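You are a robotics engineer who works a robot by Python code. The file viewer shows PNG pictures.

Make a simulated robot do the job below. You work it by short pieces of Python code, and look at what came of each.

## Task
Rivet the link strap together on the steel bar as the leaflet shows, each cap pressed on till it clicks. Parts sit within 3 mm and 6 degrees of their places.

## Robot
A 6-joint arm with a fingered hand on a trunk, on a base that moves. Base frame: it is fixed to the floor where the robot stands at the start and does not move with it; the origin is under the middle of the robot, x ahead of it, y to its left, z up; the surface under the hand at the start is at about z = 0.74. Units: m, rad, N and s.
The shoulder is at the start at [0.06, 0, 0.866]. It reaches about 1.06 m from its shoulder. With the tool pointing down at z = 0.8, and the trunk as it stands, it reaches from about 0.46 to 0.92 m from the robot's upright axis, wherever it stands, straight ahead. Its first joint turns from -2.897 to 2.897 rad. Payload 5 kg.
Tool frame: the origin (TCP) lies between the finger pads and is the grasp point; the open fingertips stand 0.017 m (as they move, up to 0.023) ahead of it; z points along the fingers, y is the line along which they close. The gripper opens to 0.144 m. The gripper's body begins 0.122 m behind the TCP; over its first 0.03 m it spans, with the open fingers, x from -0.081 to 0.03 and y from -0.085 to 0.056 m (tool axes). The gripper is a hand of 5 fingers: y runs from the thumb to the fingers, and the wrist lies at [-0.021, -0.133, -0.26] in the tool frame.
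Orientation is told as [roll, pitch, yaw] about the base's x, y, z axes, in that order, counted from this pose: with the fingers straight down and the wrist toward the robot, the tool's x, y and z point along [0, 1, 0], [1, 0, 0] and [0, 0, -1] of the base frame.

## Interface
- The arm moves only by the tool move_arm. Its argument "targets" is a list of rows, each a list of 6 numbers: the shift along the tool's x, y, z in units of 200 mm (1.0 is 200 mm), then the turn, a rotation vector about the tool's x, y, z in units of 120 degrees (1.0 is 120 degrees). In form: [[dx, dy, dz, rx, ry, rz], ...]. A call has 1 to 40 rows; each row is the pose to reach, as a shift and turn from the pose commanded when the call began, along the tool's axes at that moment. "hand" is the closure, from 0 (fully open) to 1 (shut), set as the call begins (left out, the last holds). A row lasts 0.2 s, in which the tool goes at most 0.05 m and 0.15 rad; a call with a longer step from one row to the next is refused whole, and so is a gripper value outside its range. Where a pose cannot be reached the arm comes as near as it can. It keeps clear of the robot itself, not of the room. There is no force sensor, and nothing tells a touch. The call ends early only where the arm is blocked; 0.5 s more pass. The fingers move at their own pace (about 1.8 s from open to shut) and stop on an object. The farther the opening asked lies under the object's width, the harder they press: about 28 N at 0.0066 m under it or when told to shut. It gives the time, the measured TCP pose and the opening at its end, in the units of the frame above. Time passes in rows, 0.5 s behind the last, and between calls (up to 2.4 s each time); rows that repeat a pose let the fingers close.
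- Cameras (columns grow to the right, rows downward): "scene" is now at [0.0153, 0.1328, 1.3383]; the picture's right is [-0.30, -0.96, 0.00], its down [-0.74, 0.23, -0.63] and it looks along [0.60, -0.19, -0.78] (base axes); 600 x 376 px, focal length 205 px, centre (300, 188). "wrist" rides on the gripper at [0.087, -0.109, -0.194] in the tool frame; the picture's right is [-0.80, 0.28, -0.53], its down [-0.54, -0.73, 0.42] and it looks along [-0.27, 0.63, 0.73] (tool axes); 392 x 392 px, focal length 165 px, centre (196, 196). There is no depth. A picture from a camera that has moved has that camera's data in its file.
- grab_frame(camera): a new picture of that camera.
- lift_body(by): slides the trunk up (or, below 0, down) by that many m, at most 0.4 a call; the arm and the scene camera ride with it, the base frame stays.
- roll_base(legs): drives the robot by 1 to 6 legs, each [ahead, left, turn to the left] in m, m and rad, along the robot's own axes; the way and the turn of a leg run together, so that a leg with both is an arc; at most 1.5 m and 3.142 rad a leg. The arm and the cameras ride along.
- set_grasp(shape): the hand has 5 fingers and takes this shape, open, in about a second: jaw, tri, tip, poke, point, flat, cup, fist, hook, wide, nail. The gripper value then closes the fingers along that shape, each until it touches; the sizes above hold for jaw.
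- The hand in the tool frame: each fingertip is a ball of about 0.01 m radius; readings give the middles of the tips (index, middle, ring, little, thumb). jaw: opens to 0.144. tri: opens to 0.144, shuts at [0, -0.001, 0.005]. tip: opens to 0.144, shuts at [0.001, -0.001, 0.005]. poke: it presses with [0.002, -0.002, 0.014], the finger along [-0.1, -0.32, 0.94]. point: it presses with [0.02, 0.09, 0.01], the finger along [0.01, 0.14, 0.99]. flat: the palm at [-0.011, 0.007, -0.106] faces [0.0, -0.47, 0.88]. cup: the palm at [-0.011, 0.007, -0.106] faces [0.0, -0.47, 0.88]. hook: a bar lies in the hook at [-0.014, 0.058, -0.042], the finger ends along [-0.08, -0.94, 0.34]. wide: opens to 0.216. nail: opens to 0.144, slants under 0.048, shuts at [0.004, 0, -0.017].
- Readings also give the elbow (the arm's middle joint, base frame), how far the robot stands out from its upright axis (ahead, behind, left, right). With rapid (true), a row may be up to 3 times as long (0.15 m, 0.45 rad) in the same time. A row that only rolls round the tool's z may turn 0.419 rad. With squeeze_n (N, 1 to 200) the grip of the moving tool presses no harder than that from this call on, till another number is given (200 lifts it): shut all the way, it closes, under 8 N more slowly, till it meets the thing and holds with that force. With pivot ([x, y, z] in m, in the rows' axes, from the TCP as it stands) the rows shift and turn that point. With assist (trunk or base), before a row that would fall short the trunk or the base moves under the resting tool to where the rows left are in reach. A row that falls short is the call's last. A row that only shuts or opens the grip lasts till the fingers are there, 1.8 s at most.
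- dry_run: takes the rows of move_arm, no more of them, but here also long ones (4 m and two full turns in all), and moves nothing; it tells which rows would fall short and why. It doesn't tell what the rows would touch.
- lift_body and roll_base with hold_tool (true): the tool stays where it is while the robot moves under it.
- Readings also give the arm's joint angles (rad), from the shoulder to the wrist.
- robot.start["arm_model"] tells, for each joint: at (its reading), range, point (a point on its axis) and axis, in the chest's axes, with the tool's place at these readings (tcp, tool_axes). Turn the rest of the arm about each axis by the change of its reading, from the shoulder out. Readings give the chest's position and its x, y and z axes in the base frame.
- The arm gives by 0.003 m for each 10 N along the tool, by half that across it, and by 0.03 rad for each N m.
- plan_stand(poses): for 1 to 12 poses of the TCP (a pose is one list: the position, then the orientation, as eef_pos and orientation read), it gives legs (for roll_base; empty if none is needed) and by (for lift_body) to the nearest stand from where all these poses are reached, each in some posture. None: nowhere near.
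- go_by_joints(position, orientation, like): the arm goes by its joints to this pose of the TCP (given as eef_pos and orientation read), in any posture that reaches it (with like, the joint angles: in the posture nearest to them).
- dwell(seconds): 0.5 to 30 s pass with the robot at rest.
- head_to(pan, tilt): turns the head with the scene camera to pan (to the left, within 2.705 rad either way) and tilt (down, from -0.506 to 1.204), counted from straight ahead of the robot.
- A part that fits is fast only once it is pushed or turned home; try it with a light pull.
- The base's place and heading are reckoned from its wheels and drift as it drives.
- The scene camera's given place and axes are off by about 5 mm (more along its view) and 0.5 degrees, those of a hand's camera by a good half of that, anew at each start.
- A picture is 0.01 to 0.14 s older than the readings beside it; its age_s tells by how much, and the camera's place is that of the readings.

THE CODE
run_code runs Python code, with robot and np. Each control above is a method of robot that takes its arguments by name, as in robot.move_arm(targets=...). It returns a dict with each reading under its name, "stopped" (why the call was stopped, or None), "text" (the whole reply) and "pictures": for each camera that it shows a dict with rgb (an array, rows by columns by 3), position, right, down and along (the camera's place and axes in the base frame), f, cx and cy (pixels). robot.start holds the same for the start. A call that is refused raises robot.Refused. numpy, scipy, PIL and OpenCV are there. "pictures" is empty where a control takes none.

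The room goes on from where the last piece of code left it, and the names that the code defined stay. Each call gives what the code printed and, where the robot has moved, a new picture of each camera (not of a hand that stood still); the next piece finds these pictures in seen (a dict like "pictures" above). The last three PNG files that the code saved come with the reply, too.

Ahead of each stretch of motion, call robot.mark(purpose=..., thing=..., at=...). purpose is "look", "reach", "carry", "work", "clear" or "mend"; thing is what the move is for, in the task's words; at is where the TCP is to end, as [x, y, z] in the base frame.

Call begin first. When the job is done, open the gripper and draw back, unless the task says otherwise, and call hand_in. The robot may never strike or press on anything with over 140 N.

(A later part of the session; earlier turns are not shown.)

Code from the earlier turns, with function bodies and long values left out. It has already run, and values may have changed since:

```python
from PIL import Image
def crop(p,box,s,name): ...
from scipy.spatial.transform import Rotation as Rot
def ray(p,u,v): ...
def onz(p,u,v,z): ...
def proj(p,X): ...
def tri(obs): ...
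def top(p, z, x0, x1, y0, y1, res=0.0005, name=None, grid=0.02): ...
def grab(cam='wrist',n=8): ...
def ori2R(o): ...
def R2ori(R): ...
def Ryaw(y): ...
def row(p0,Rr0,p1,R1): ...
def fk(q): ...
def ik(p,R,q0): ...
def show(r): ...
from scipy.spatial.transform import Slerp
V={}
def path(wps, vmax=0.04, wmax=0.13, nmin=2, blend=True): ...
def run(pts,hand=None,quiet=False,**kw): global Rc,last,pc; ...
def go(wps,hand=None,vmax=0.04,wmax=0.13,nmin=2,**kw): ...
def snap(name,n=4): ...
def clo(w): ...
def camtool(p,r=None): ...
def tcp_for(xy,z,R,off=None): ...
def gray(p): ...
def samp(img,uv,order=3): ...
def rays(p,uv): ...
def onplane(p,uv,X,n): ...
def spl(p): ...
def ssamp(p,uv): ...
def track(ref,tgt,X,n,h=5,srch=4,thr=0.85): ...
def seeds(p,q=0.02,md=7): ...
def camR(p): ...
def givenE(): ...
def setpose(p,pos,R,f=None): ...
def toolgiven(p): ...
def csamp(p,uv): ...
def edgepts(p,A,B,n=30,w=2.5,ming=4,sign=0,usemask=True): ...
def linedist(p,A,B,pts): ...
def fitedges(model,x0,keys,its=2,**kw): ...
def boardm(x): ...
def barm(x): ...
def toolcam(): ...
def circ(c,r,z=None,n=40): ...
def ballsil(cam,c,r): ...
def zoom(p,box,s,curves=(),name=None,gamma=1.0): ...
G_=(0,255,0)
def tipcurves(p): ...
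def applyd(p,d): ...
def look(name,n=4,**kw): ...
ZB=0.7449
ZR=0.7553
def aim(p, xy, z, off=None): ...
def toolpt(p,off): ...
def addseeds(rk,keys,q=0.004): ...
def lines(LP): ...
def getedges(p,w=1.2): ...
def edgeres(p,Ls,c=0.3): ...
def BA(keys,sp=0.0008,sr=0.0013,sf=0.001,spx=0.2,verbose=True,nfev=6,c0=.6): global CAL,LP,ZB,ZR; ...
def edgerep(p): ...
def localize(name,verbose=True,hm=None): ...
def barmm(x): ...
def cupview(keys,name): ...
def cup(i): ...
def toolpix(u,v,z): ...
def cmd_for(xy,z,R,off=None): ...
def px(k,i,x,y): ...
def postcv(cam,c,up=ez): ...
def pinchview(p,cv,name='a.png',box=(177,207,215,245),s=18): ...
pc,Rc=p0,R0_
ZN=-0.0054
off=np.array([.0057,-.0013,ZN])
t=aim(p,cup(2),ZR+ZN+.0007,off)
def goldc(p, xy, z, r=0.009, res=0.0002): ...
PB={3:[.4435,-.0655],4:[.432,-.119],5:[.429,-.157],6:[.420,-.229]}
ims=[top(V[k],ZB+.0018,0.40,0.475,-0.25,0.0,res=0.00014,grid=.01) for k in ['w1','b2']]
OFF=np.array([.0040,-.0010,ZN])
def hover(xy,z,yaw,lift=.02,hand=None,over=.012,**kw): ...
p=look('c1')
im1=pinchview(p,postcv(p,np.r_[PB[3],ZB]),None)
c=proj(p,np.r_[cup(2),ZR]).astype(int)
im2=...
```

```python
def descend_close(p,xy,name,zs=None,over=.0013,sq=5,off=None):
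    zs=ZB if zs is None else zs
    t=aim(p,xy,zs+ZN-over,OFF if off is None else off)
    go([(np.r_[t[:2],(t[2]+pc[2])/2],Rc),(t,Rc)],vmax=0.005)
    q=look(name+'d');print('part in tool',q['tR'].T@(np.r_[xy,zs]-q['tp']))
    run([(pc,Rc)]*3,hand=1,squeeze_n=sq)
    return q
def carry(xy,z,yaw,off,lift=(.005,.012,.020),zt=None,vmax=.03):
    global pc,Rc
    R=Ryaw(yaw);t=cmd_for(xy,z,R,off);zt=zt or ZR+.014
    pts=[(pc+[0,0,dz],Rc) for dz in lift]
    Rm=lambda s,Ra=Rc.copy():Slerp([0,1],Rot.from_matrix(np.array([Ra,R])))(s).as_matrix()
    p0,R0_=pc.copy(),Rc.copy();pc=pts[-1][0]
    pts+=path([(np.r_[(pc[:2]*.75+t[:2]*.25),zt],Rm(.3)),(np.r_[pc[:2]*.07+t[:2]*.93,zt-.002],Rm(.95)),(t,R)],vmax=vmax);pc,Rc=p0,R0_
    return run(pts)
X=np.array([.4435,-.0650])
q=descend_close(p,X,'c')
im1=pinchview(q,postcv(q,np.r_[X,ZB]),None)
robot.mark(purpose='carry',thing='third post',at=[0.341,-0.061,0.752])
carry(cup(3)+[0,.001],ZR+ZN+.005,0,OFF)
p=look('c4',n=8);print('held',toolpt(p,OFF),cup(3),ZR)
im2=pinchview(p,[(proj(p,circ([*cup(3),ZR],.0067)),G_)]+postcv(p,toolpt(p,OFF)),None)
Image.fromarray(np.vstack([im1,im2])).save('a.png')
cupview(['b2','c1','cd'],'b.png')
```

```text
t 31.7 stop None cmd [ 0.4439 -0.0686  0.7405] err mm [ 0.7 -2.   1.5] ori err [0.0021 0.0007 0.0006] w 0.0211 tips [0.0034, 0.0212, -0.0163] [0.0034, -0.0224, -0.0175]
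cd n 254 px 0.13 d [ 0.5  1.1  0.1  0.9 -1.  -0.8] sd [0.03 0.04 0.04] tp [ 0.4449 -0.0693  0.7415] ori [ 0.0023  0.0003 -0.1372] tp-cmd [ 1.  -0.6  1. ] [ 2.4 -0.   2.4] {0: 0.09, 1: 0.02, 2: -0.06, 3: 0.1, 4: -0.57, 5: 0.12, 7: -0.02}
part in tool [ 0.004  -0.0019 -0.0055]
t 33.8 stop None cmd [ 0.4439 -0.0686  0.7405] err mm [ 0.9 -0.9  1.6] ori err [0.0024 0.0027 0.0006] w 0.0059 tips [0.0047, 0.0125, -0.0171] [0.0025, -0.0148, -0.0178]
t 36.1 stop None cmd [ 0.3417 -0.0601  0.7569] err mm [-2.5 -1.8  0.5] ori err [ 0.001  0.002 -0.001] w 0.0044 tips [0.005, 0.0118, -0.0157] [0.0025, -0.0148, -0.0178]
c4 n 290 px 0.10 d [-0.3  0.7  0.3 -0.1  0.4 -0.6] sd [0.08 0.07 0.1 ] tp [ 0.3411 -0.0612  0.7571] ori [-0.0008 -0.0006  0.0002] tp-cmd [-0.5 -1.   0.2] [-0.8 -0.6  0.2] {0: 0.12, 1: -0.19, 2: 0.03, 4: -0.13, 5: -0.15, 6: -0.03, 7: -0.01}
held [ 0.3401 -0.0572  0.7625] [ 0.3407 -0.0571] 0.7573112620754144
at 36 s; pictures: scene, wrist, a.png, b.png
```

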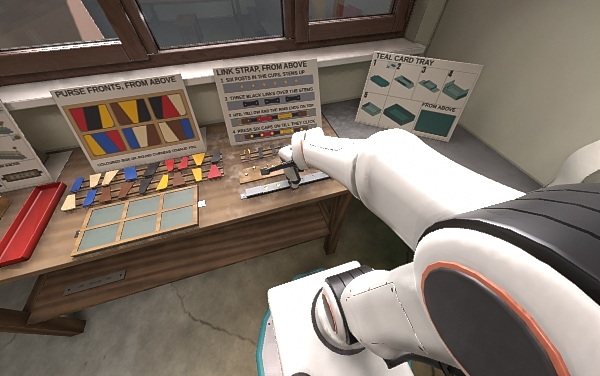

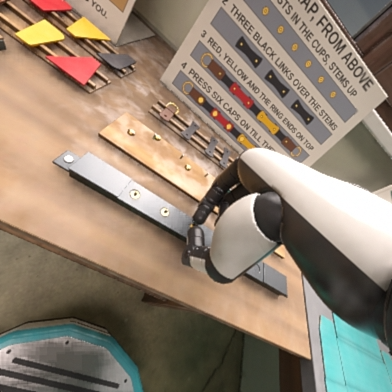

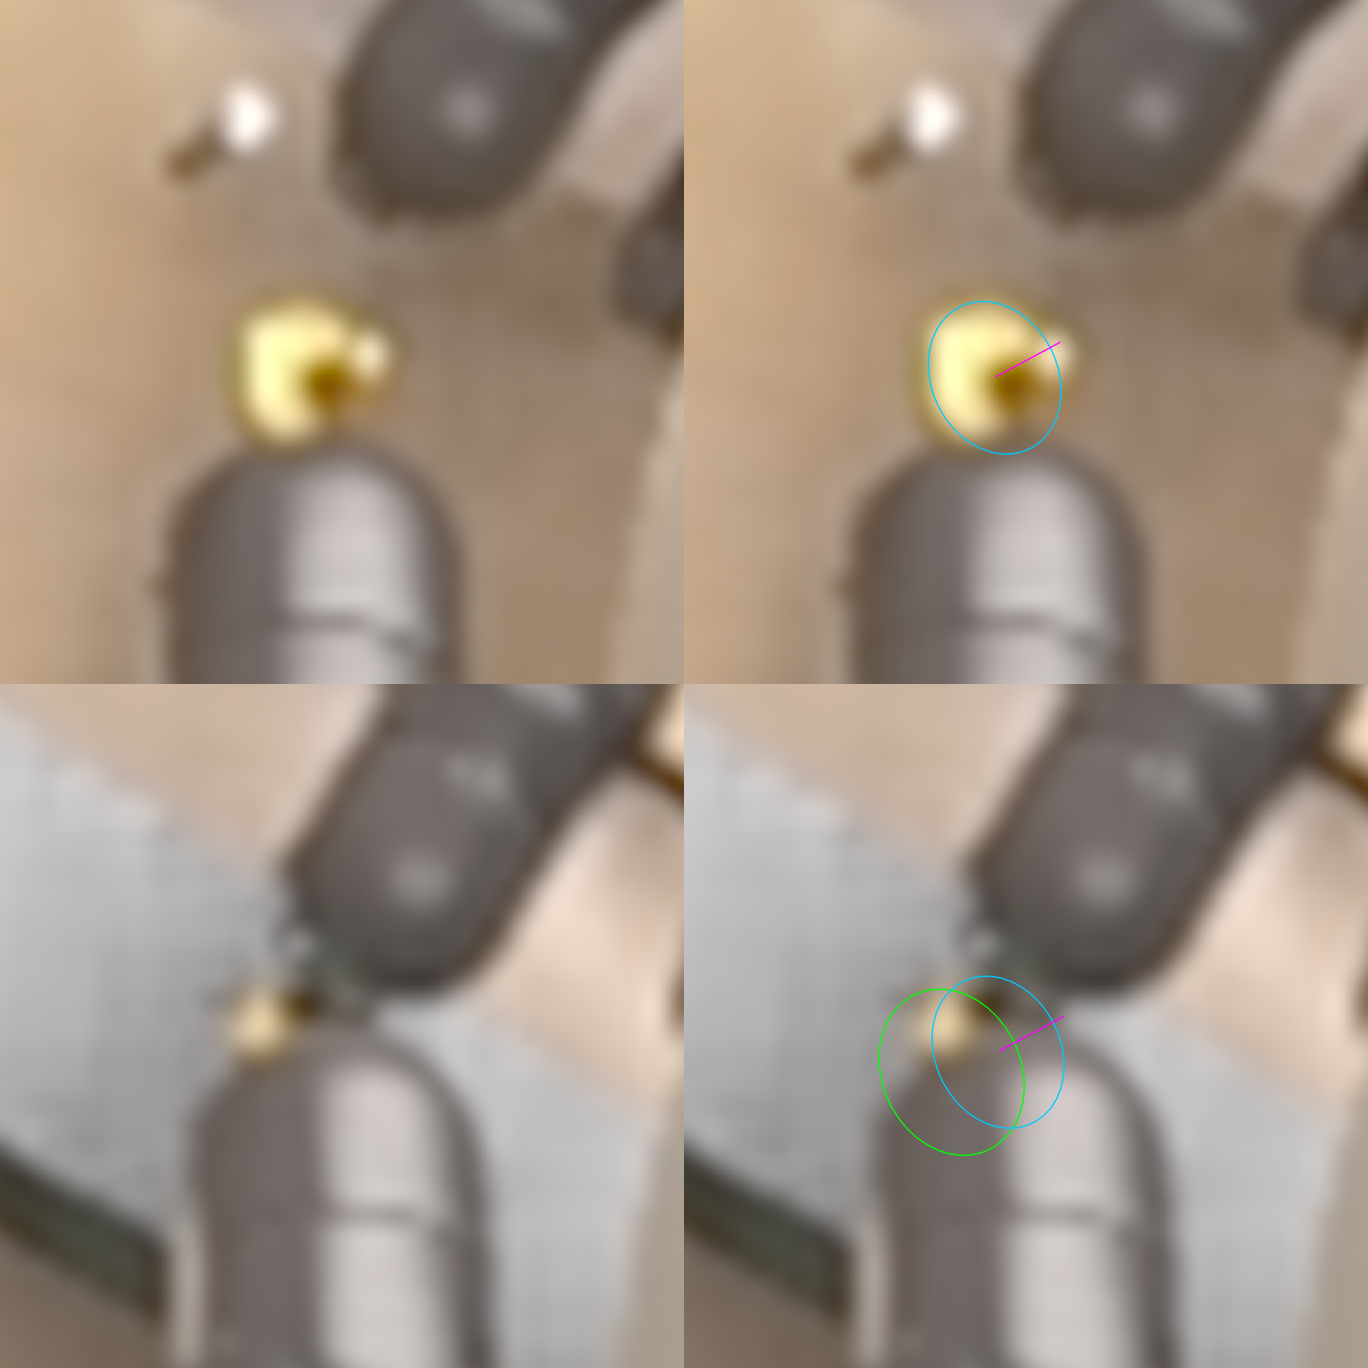

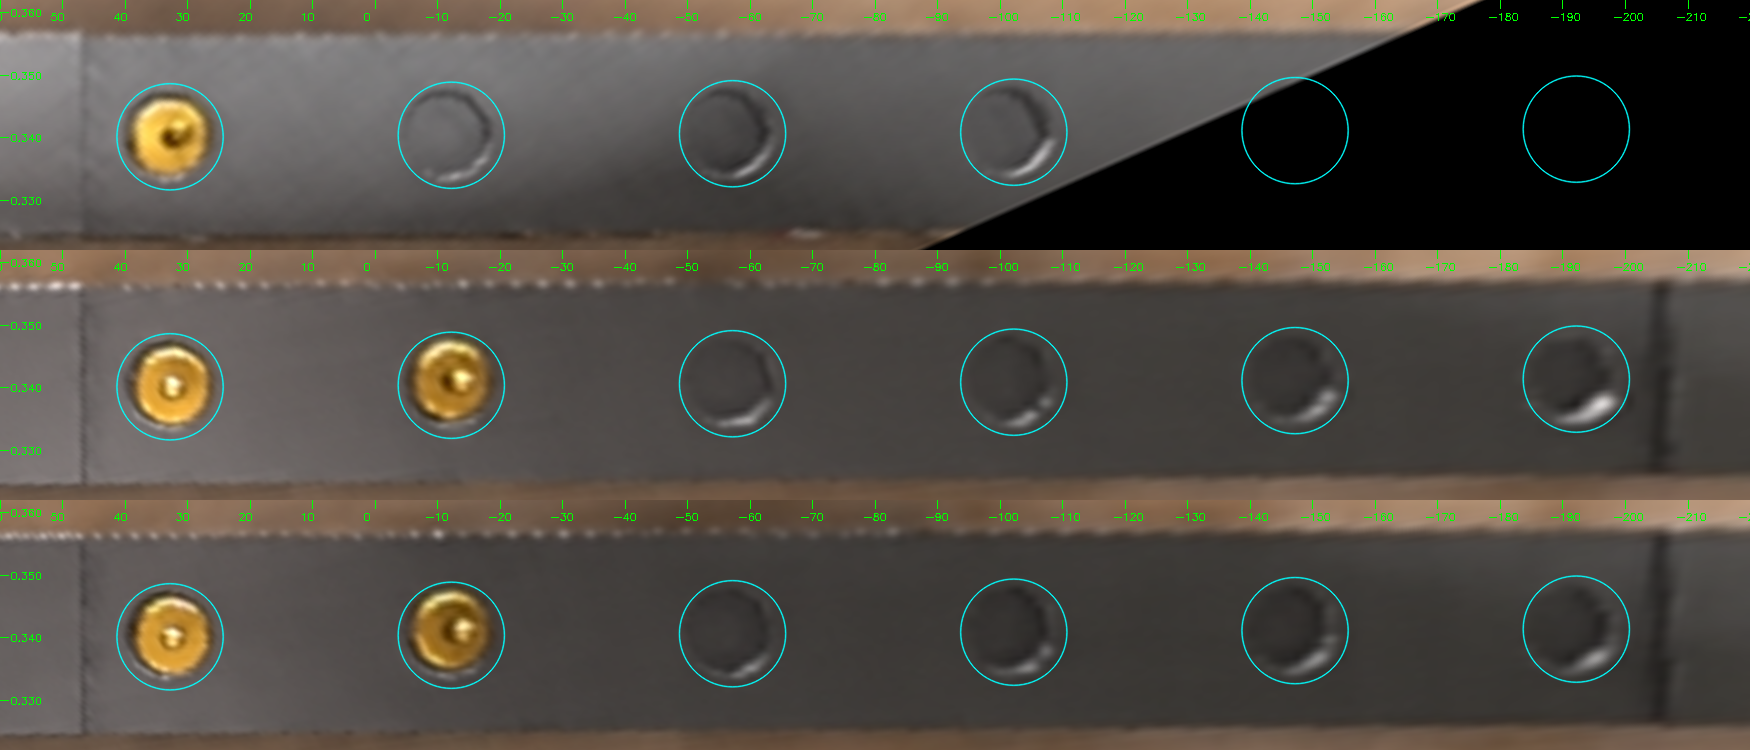

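```python
p=look('c4',n=16)
Image.fromarray(np.hstack([zoom(V[k],(184,215,206,237),26,[],gamma=.8) for k in ('a7','b4','c4')])).save('a.png')
for k in ('b4','c4'):
    f=V[k]['f32'];print(np.round((f[...,1]-f[...,2])[220:232,187:202]).astype(int))
S4=grab('scene',4);crop(S4,(270,160,320,200),20,'b.png')
```

```text
c4 n 290 px 0.10 d [-0.3  0.7  0.3 -0.1  0.2 -0.7] sd [0.08 0.07 0.1 ] tp [ 0.3412 -0.0612  0.757 ] ori [-0.0008 -0.0007  0.0002] tp-cmd [-0.5 -1.   0.1] [-0.8 -0.7  0.2] {0: 0.12, 1: -0.19, 2: -0.02, 4: -0.13, 5: -0.15, 6: -0.03, 7: -0.03}
[[-2 -2 -2 -2 -1  2  4  4  4  4  4  4  3  4  3]
 [-2 -2 -1  1  4  9 12 12 10  8  8  6  4  4  4]
 [-2 -1  2  9 18 29 35 33 28 25 21 14  7  4  4]
 [-2  1 10 26 45 60 66 61 54 50 42 26 11  4  4]
 [-1  5 20 45 69 82 84 75 66 62 52 32 12  3  2]
 [ 0  6 24 51 73 79 72 59 49 46 38 23  8  2  0]
 [-1  4 18 39 56 56 44 30 23 20 17 10  4  1 -1]
 [-1  2 10 23 32 29 20 11  8  6  6  4  2  1  0]
 [-1  1  6 11 14 12  8  5  4  3  3  3  3  2  1]
 [ 0  2  4  6  6  6  4  3  3  3  3  3  3  2  2]
 [ 1  3  4  5  4  4  3  3  3  3  3  3  3  3  2]
 [ 1  4  4  4  4  3  3  3  3  3  3  3  3  2  2]]
[[-1 -1 -2 -2 -1  0  2  3  4  4  3  3  2  2  2]
 [-1 -1 -2 -2 -1  0  2  4  5  4  3  3  3  2  3]
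 [-1 -1 -1  1  2  3  3  4  5  5  4  3  2  2  3]
 [-1 -1  2  8 14 12  8  6  6  5  4  3  2  2  3]
 [-1  1  9 23 33 29 17 10  7  6  4  2  1  1  2]
 [-1  3 15 36 49 41 23 11  7  5  4  2  0  0  0]
 [-1  3 16 36 47 38 21 10  6  4  3  2  1 -1 -1]
 [-1  2 11 24 30 24 13  6  4  3  3  2  2  0 -1]
 [-1  1  5 11 13 11  6  4  3  3  3  3  3  1  0]
 [ 1  2  4  6  6  5  4  3  3  3  3  3  3  2  1]
 [ 1  3  4  4  4  4  3  3  3  3  3  3  3  2  2]
 [ 2  4  4  4  4  4  3  3  3  3  3  3  3  2  2]]
at 36 s; pictures: a.png, b.png
```

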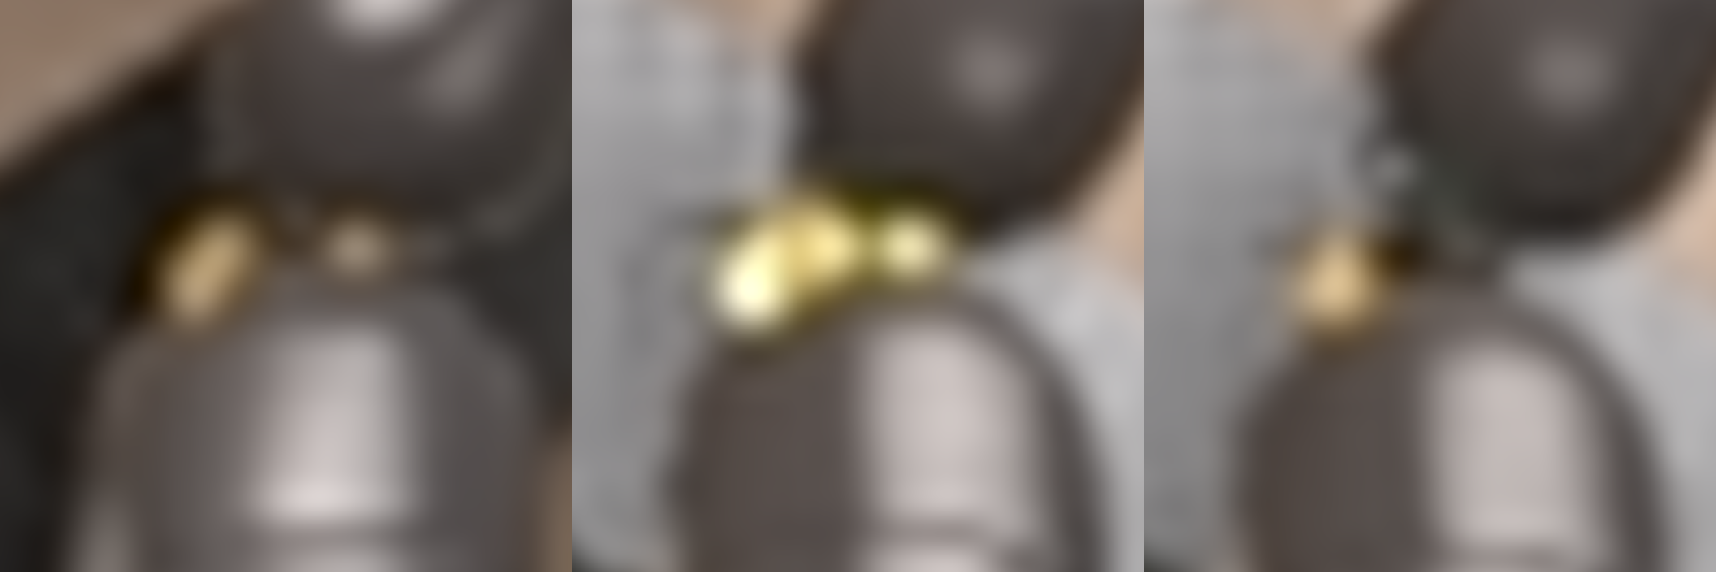

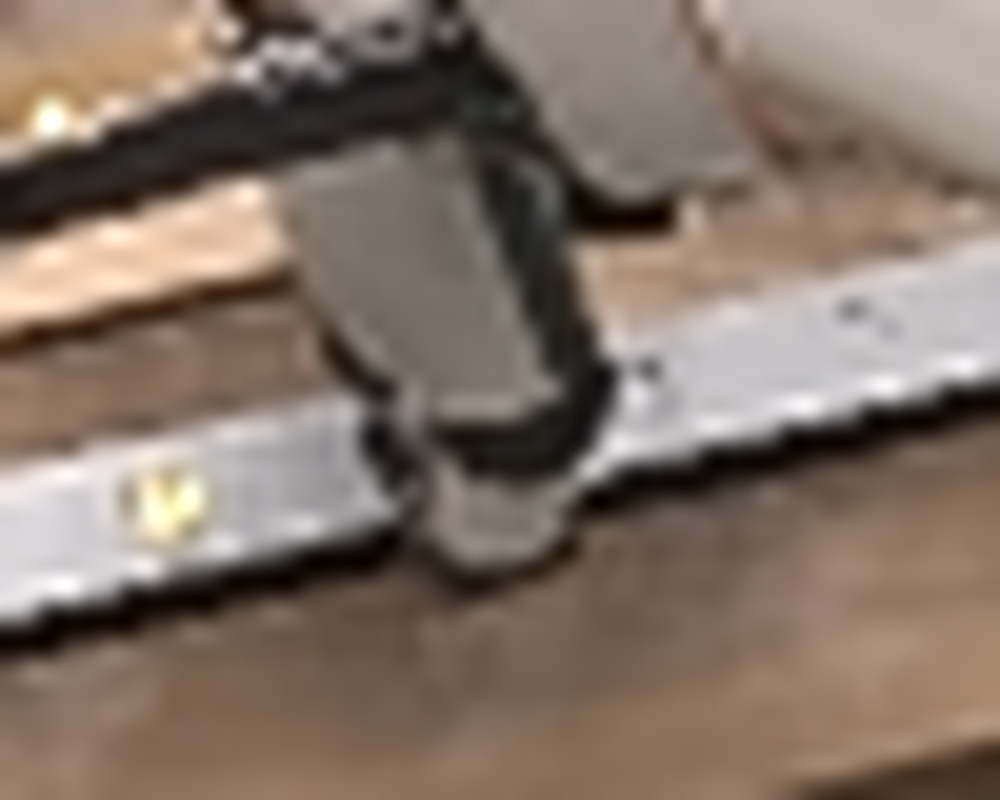

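```python
def lower_release(p,i,off,name,dz=.0006,w=0.021):
    t=aim(p,cup(i),ZR+ZN+dz,off)
    go([(np.r_[t[:2],(t[2]+pc[2])/2],Rc),(t,Rc)],vmax=0.003,nmin=3)
    q=look(name+'l',verbose=False);e=toolpt(q,off)-np.r_[cup(i),ZR];print('held-cup mm',e*1e3)
    if np.hypot(*e[:2])>.0006:
        run([(pc-[e[0],e[1],0],Rc)]*2)
        q=look(name+'l',verbose=False);e=toolpt(q,off)-np.r_[cup(i),ZR];print('held-cup mm',e*1e3)
    robot.mark(purpose='clear',thing='post',at=[float(v) for v in pc+[0,0,.02]])
    run([(pc,Rc)],hand=clo(w))
    r=look(name+'r')
    im1=pinchview(q,[(proj(q,circ([*cup(i),ZR],.0067)),G_)]+postcv(q,toolpt(q,off)),None)
    im2=pinchview(r,[(proj(r,circ([*cup(i),ZR],.0067)),G_)]+postcv(r,np.r_[cup(i),ZR-.0025]),None)
    Image.fromarray(np.vstack([im1,im2])).save('a.png');return r
p=lower_release(p,3,np.array([.0051,-.0025,ZN]),'c')
```

```text
t 37.2 stop None cmd [ 0.3437 -0.0612  0.7524] err mm [-0.9 -0.6 -0.4] ori err [ 0.001  0.004 -0.001] w 0.0045 tips [0.0048, 0.012, -0.0166] [0.0025, -0.0148, -0.0178]
held-cup mm [ 0.2827 -0.1572 -0.6176]
t 38.9 stop None cmd [ 0.3437 -0.0612  0.7524] err mm [-0.9 -0.6 -0.2] ori err [ 0.001  0.004 -0.001] w 0.0207 tips [0.0039, 0.0211, -0.0155] [0.0031, -0.0221, -0.0173]
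cr n 283 px 0.10 d [ 0.1  1.1 -0.2  1.1 -0.4 -0. ] sd [0.08 0.08 0.1 ] tp [ 0.3435 -0.0623  0.7515] ori [-0.0005  0.0014  0.0008] tp-cmd [-0.2 -1.1 -0.9] [-0.5  1.4  0.8] {0: 0.1, 1: -0.13, 2: 0.04, 4: 0.13, 5: -0.16, 6: -0.03, 7: -0.04}
at 39 s; pictures: scene, wrist, a.png
```

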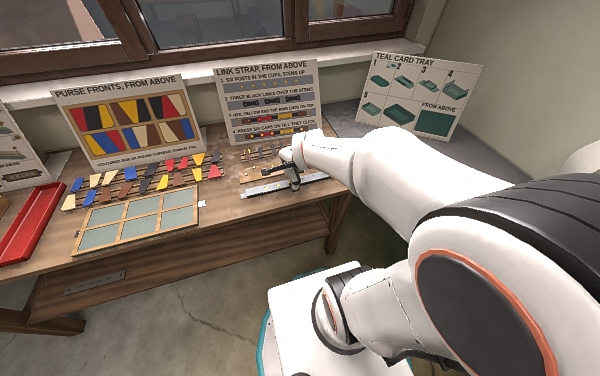

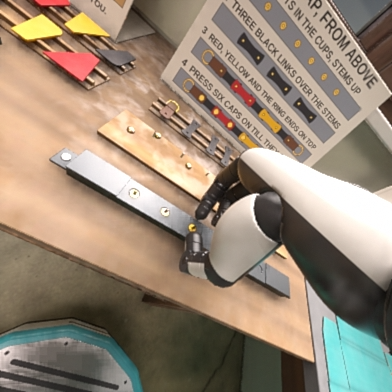

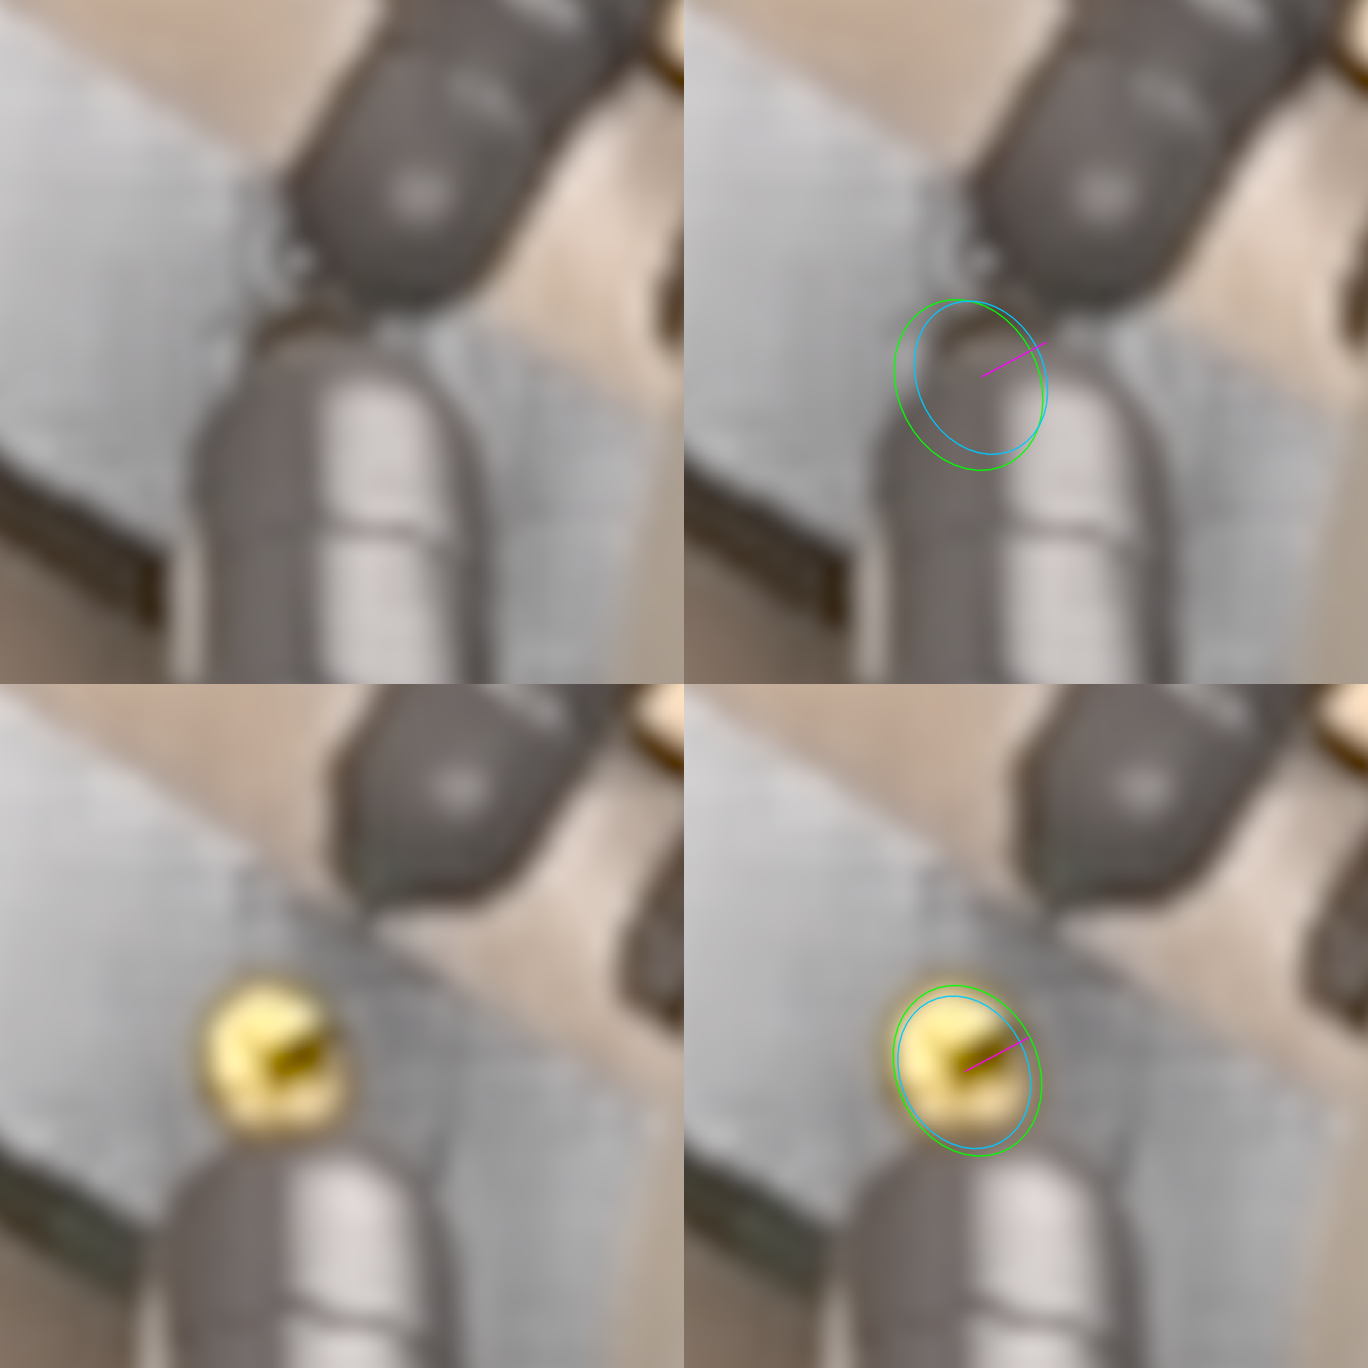

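```python
PB={4:[.4312,-.1190],5:[.4280,-.1570],6:[.4185,-.2290]}
robot.mark(purpose='reach',thing='fourth post',at=[0.429,-0.122,0.742])
hover(PB[4],ZB+.008,np.deg2rad(-45))
p=look('d1')
im1=pinchview(p,postcv(p,np.r_[PB[4],ZB]),'a.png')
cupview(['d1'],'b.png')
```

```text
t 41.1 stop None cmd [ 0.4291 -0.1225  0.755 ] err mm [-0.4 -1.2  0.6] ori err [0.0064 0.0021 0.0004] w 0.0207 tips [0.0039, 0.0211, -0.0155] [0.0031, -0.0221, -0.0173]
d1 n 116 px 0.30 d [ 0.6 -0.1  1.7 -1.1  4.7 -1.3] sd [0.05 0.1  0.09] tp [ 0.429  -0.1229  0.7557] ori [-0.0017  0.0093 -0.7867] tp-cmd [-0.1 -0.4  0.7] [ 5.4  7.8 -1.3] {0: 0.37, 1: 0.05, 4: -0.08, 5: -0.7}
at 41 s; pictures: scene, wrist, a.png, b.png
```

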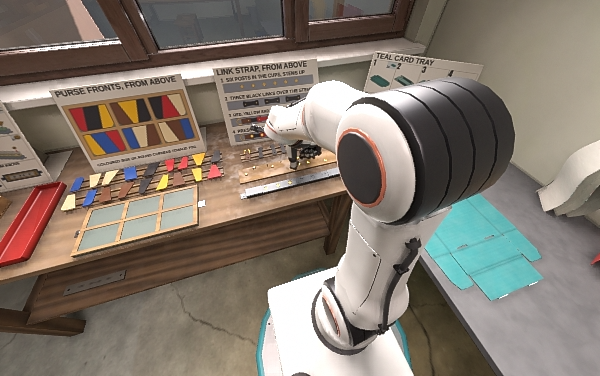

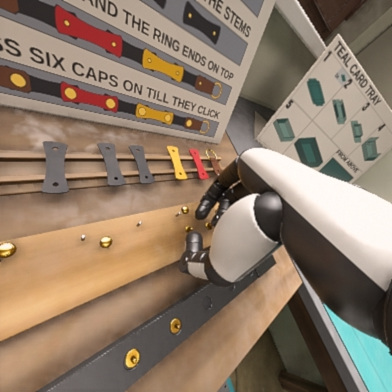

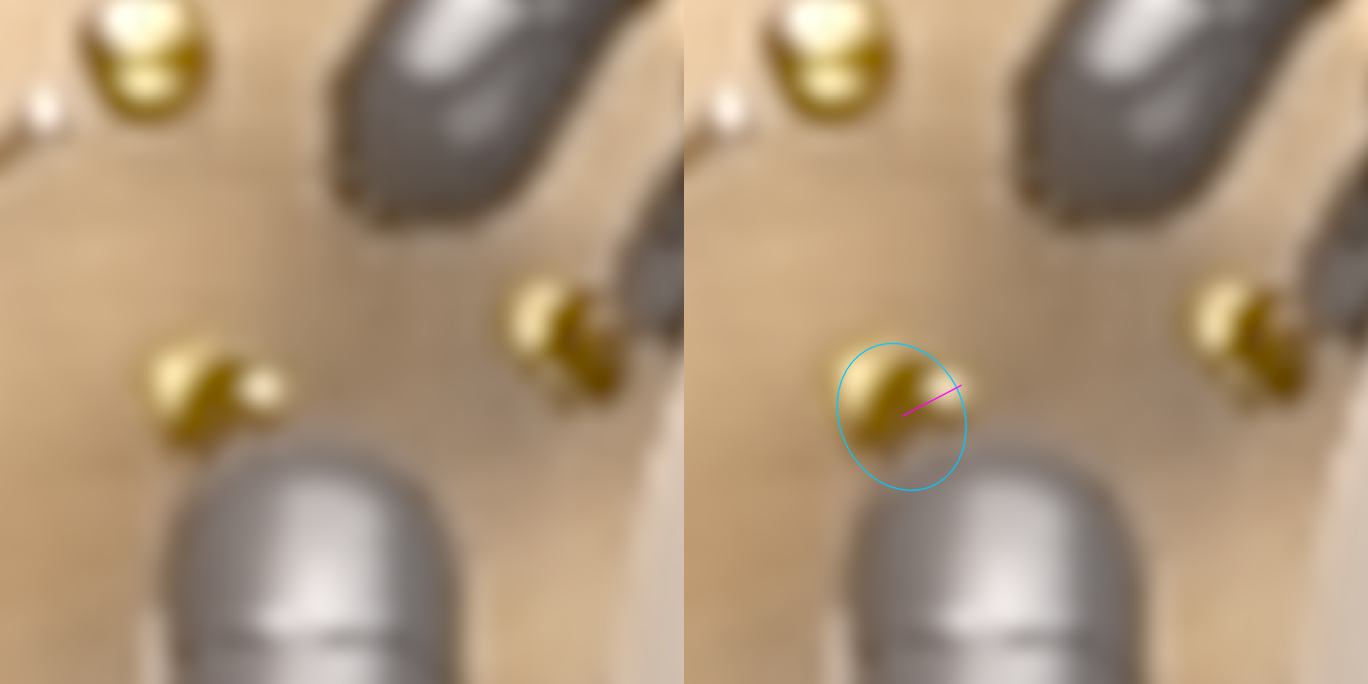

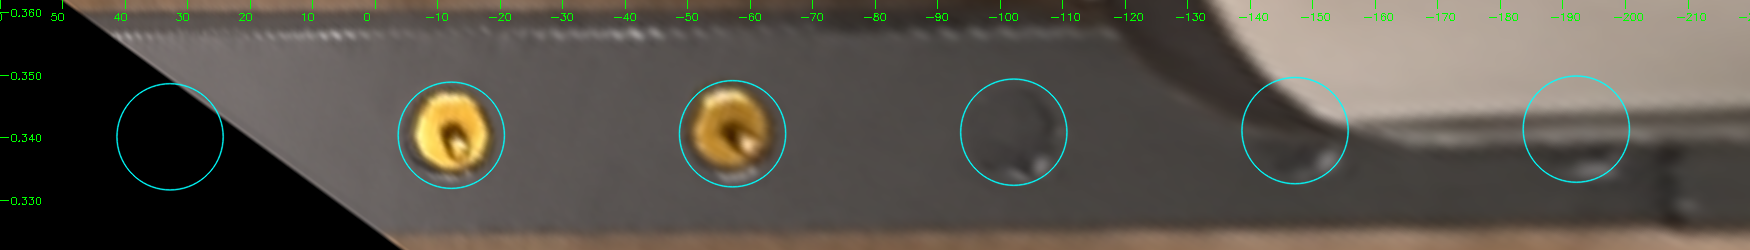

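```python
KEYS=['w0','w1','a1','a2','a7','b1','b4','c1','c4','d1']
addseeds('d1',KEYS);addseeds('c1',KEYS)
BA(KEYS);BA(KEYS,verbose=False)
for k in ['b2','cd','cl']: q=localize(k,verbose=False);print(k,q['tp'][2]-(ZB if k!='cl' else ZR))
p=V['d1'];print(p['tp'],[goldc(V[k],PB[4],ZB+.0018) for k in ['w0','b1','d1']])
print('post2 held pixel in tool',toolpix(*proj(TC2,np.array([.0057,-.0013,-.0054])),-.0054) if 'TC2' in globals() else '')
im1=pinchview(p,postcv(p,np.r_[PB[4],ZB]),'a.png')
```

```text
added 100
added 67
w0 d [-2.6 -0.7  0.2  0.4  1.3  0.3] px 0.07 n 454 {0: -0.09, 1: 0.08, 2: -0.05, 4: 0.01, 5: 0.05, 7: -0.14}
w1 d [-0.5 -0.2 -0.1  0.5  0.7  1. ] px 0.08 n 540 {0: -0.06, 1: -0.01, 2: 0.03, 4: 0.11, 5: -0.02, 6: -0.39, 7: 0.53}
a1 d [-0.2 -0.5  0.2 -0.5  0.7 -0.2] px 0.08 n 481 {0: -0.06, 1: -0.1, 2: 0.02, 4: 0.08, 5: -0.1, 6: 0.04}
a2 d [ 0.6  0.1 -1.2 -1.9 -1.4  0.8] px 0.06 n 354 {0: -0.11, 1: -0.0, 2: -0.06, 4: 0.0, 6: 0.07}
a7 d [-0.1 -0.4 -0.4  0.2 -0.8 -0.2] px 0.06 n 290 {0: -0.18, 1: -0.02, 2: -0.04, 3: 0.05, 4: 0.11, 5: 0.04, 6: 0.05}
b1 d [ 0.1  0.1 -0.   1.  -0.6 -0.2] px 0.05 n 289 {0: 0.01, 1: -0.01, 2: 0.13, 3: -0.02, 4: 0.62, 5: -0.01, 6: -0.01}
b4 d [ 0.2 -0.1  0.5  0.1 -0.5 -0.9] px 0.05 n 407 {0: 0.06, 1: -0.27, 2: 0.03, 4: 0.12, 5: -0.22, 6: -0.02, 7: -0.05}
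c1 d [-0.3  0.5 -0.6  0.3  1.   0.7] px 0.05 n 388 {0: -0.01, 1: 0.02, 2: -0.03, 3: 0.0, 4: -0.22, 5: 0.26, 7: 0.08}
c4 d [-0.2  0.6  0.  -0.2 -0.3 -0.5] px 0.05 n 400 {0: 0.06, 1: -0.17, 2: 0.07, 4: -0.2, 5: -0.19, 6: -0.05, 7: -0.02}
d1 d [ 0.8 -0.2  1.2 -1.6  2.1 -0.3] px 0.08 n 220 {0: 0.19, 1: 0.08, 4: -0.07, 5: -0.82}
cal [-0.83 -2.29 -0.2   0.43 -1.4  -1.39 -1.07  0.  ] sd [0.52 0.49 0.64 0.79 0.62 1.82 0.53 1.  ]
LP [ 0.3993  0.4713  0.1209 -0.2809  0.7467 -0.0054  0.3247  0.3567  0.1054 -0.2665  0.7566 -0.0056]
cal [-0.72 -2.36 -0.29  0.3  -1.35 -1.12 -0.73  0.  ] sd [0.52 0.49 0.64 0.78 0.62 1.82 0.53 1.  ]
LP [ 0.3993  0.4713  0.121  -0.2807  0.7469 -0.0051  0.3248  0.3567  0.1055 -0.2663  0.7567 -0.005 ]
b2 -0.005228767918440402
cd -0.005497730575758308
cl -0.005581356339488086
[ 0.4291 -0.1231  0.7552] [array([ 0.4313, -0.119 ]), array([ 0.4305, -0.1195]), array([ 0.4344, -0.1186])]
post2 held pixel in tool
at 41 s; pictures: a.png
```

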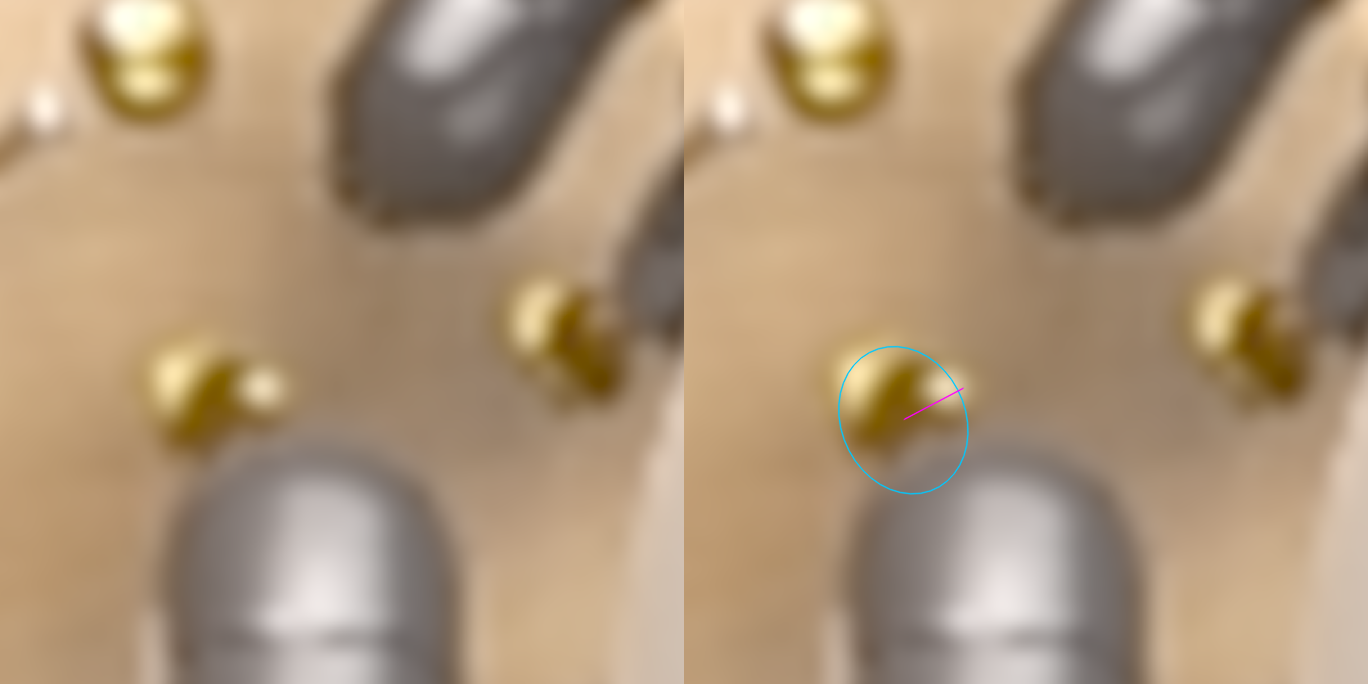

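```python
OFFP=np.array([.0040,.0003,ZN])
X=np.array([.4317,-.1185])
q=descend_close(p,X,'d',off=OFFP)
im1=pinchview(q,postcv(q,np.r_[X,ZB]),None)
robot.mark(purpose='carry',thing='fourth post',at=[0.341,-0.106,0.752])
carry(cup(4),ZR+ZN+.005,np.deg2rad(-10),OFF)
p=look('d4',n=8);print('held',toolpt(p,OFF),cup(4),ZR)
im2=pinchview(p,[(proj(p,circ([*cup(4),ZR],.0067)),G_)]+postcv(p,toolpt(p,OFF)),None)
Image.fromarray(np.vstack([im1,im2])).save('a.png')
```

```text
t 42.2 stop None cmd [ 0.4286 -0.1205  0.74  ] err mm [ 0.1 -0.1  2.3] ori err [ 0.0035 -0.0021  0.0024] w 0.0208 tips [0.004, 0.0197, -0.0161] [0.0031, -0.0221, -0.0173]
dd n 155 px 0.15 d [ 0.4  0.2  0.8 -1.   2.7  1.4] sd [0.04 0.07 0.07] tp [ 0.4287 -0.1215  0.7425] ori [-0.0008  0.0043 -0.7836] tp-cmd [ 0.1 -0.9  2.5] [2.5 3.6 1.8] {0: 0.12, 1: 0.01, 4: 0.01, 5: -0.74}
part in tool [ 0.0042 -0.     -0.0044]
t 44.3 stop None cmd [ 0.4286 -0.1205  0.74  ] err mm [-0.2 -1.6  2.5] ori err [ 0.005  -0.0035  0.0034] w 0.0003 tips [0.0064, 0.0081, -0.0156] [0.0026, -0.0112, -0.0168]
t 47.0 stop None cmd [ 0.3416 -0.1061  0.7563] err mm [-1.1 -2.3  1.6] ori err [-0.0023 -0.0016  0.0005] w 0.0003 tips [0.0044, 0.0068, -0.0152] [0.0035, -0.0101, -0.0181]
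d4 n 329 px 0.09 d [ 1.2  0.2  1.3 -0.8 -0.3 -0.3] sd [0.09 0.13 0.18] tp [ 0.3414 -0.108   0.7566] ori [-0.0043 -0.0013 -0.1716] tp-cmd [-0.2 -1.8  0.3] [-4.4 -0.5  2.9] {0: -0.01, 1: -0.2, 2: 0.13, 4: 0.48, 5: 0.08}
held [ 0.3411 -0.1038  0.762 ] [ 0.3413 -0.102 ] 0.7566791798600395
at 47 s; pictures: scene, wrist, a.png
```

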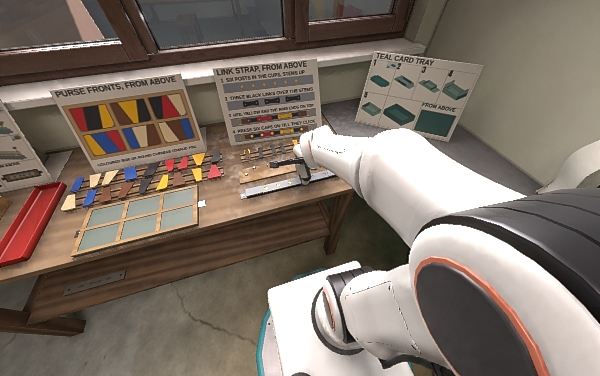

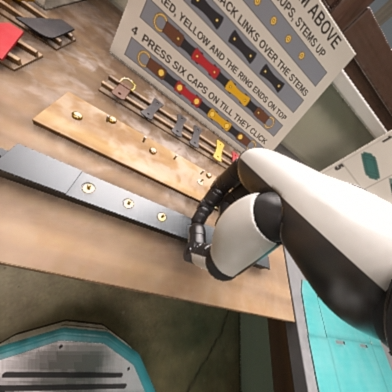

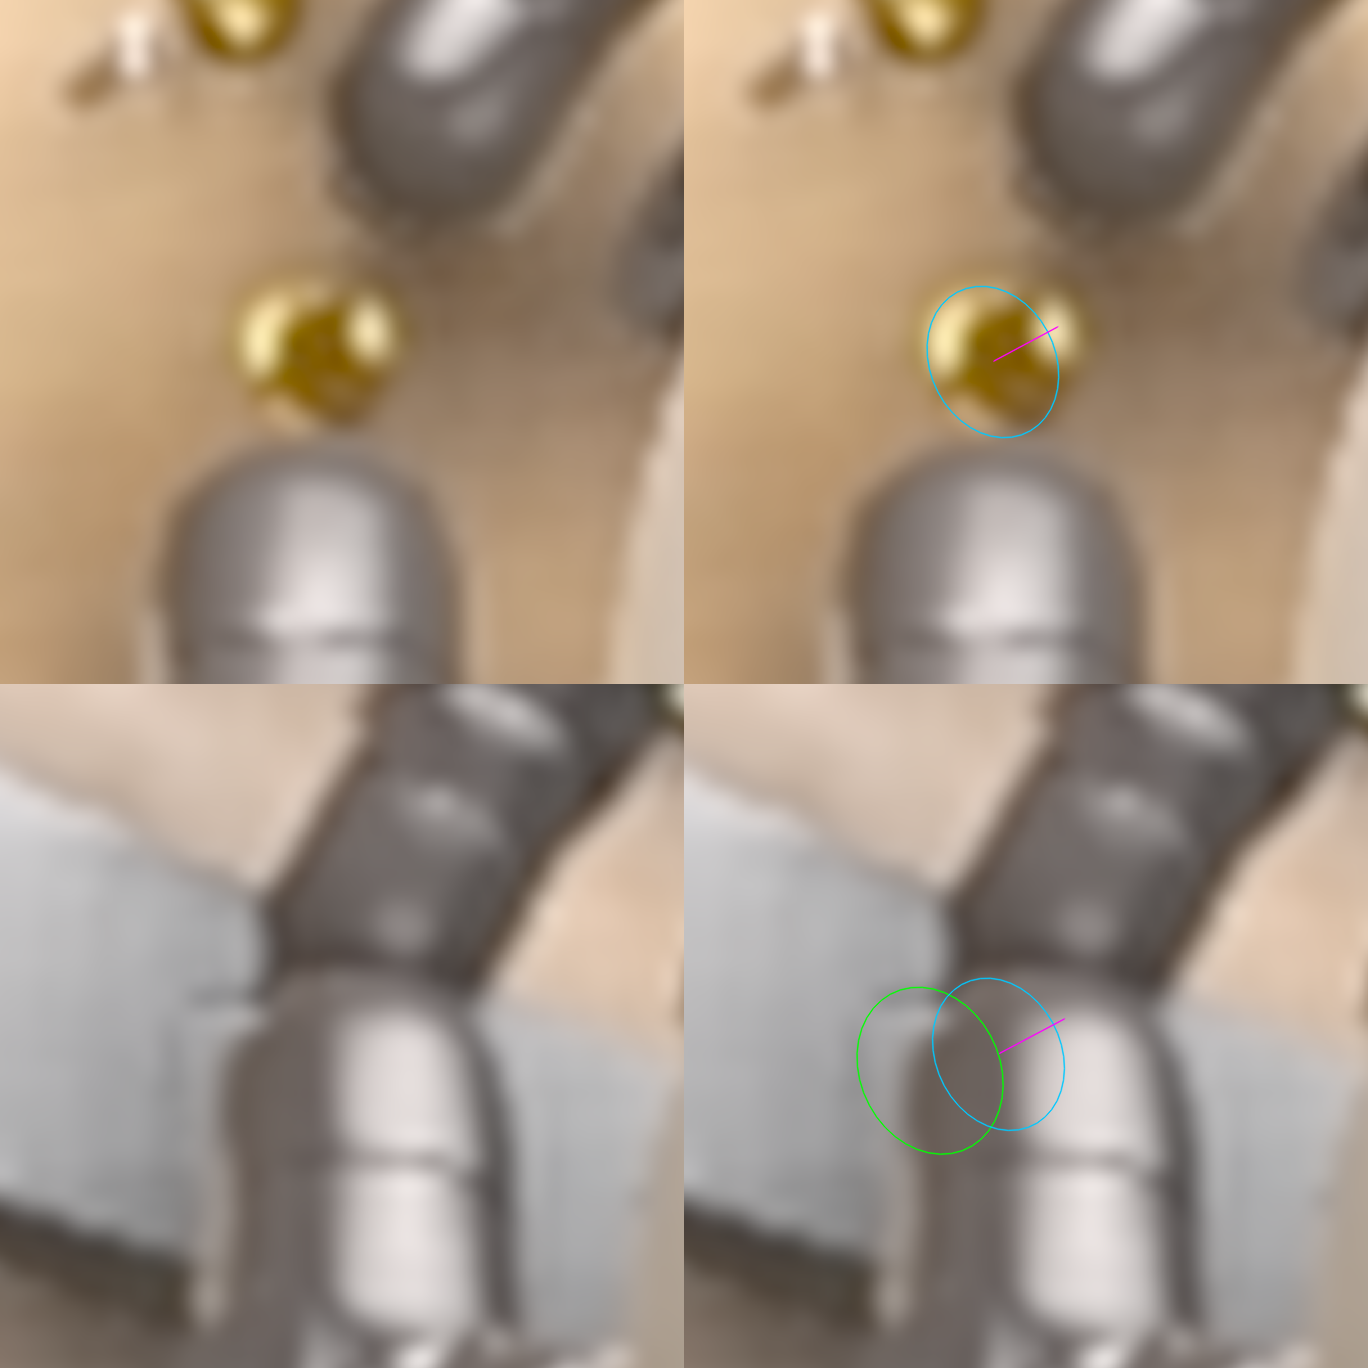

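```python
S4=grab('scene',4);crop(S4,(235,135,350,205),12,'b.png')
top(S4,0.762,0.30,0.52,-0.32,0.14,res=0.0003,name='c.png');
zoom(p,(140,130,310,300),7,[],'a.png',gamma=.8);
```

```text
at 47 s; pictures: b.png, c.png, a.png
```

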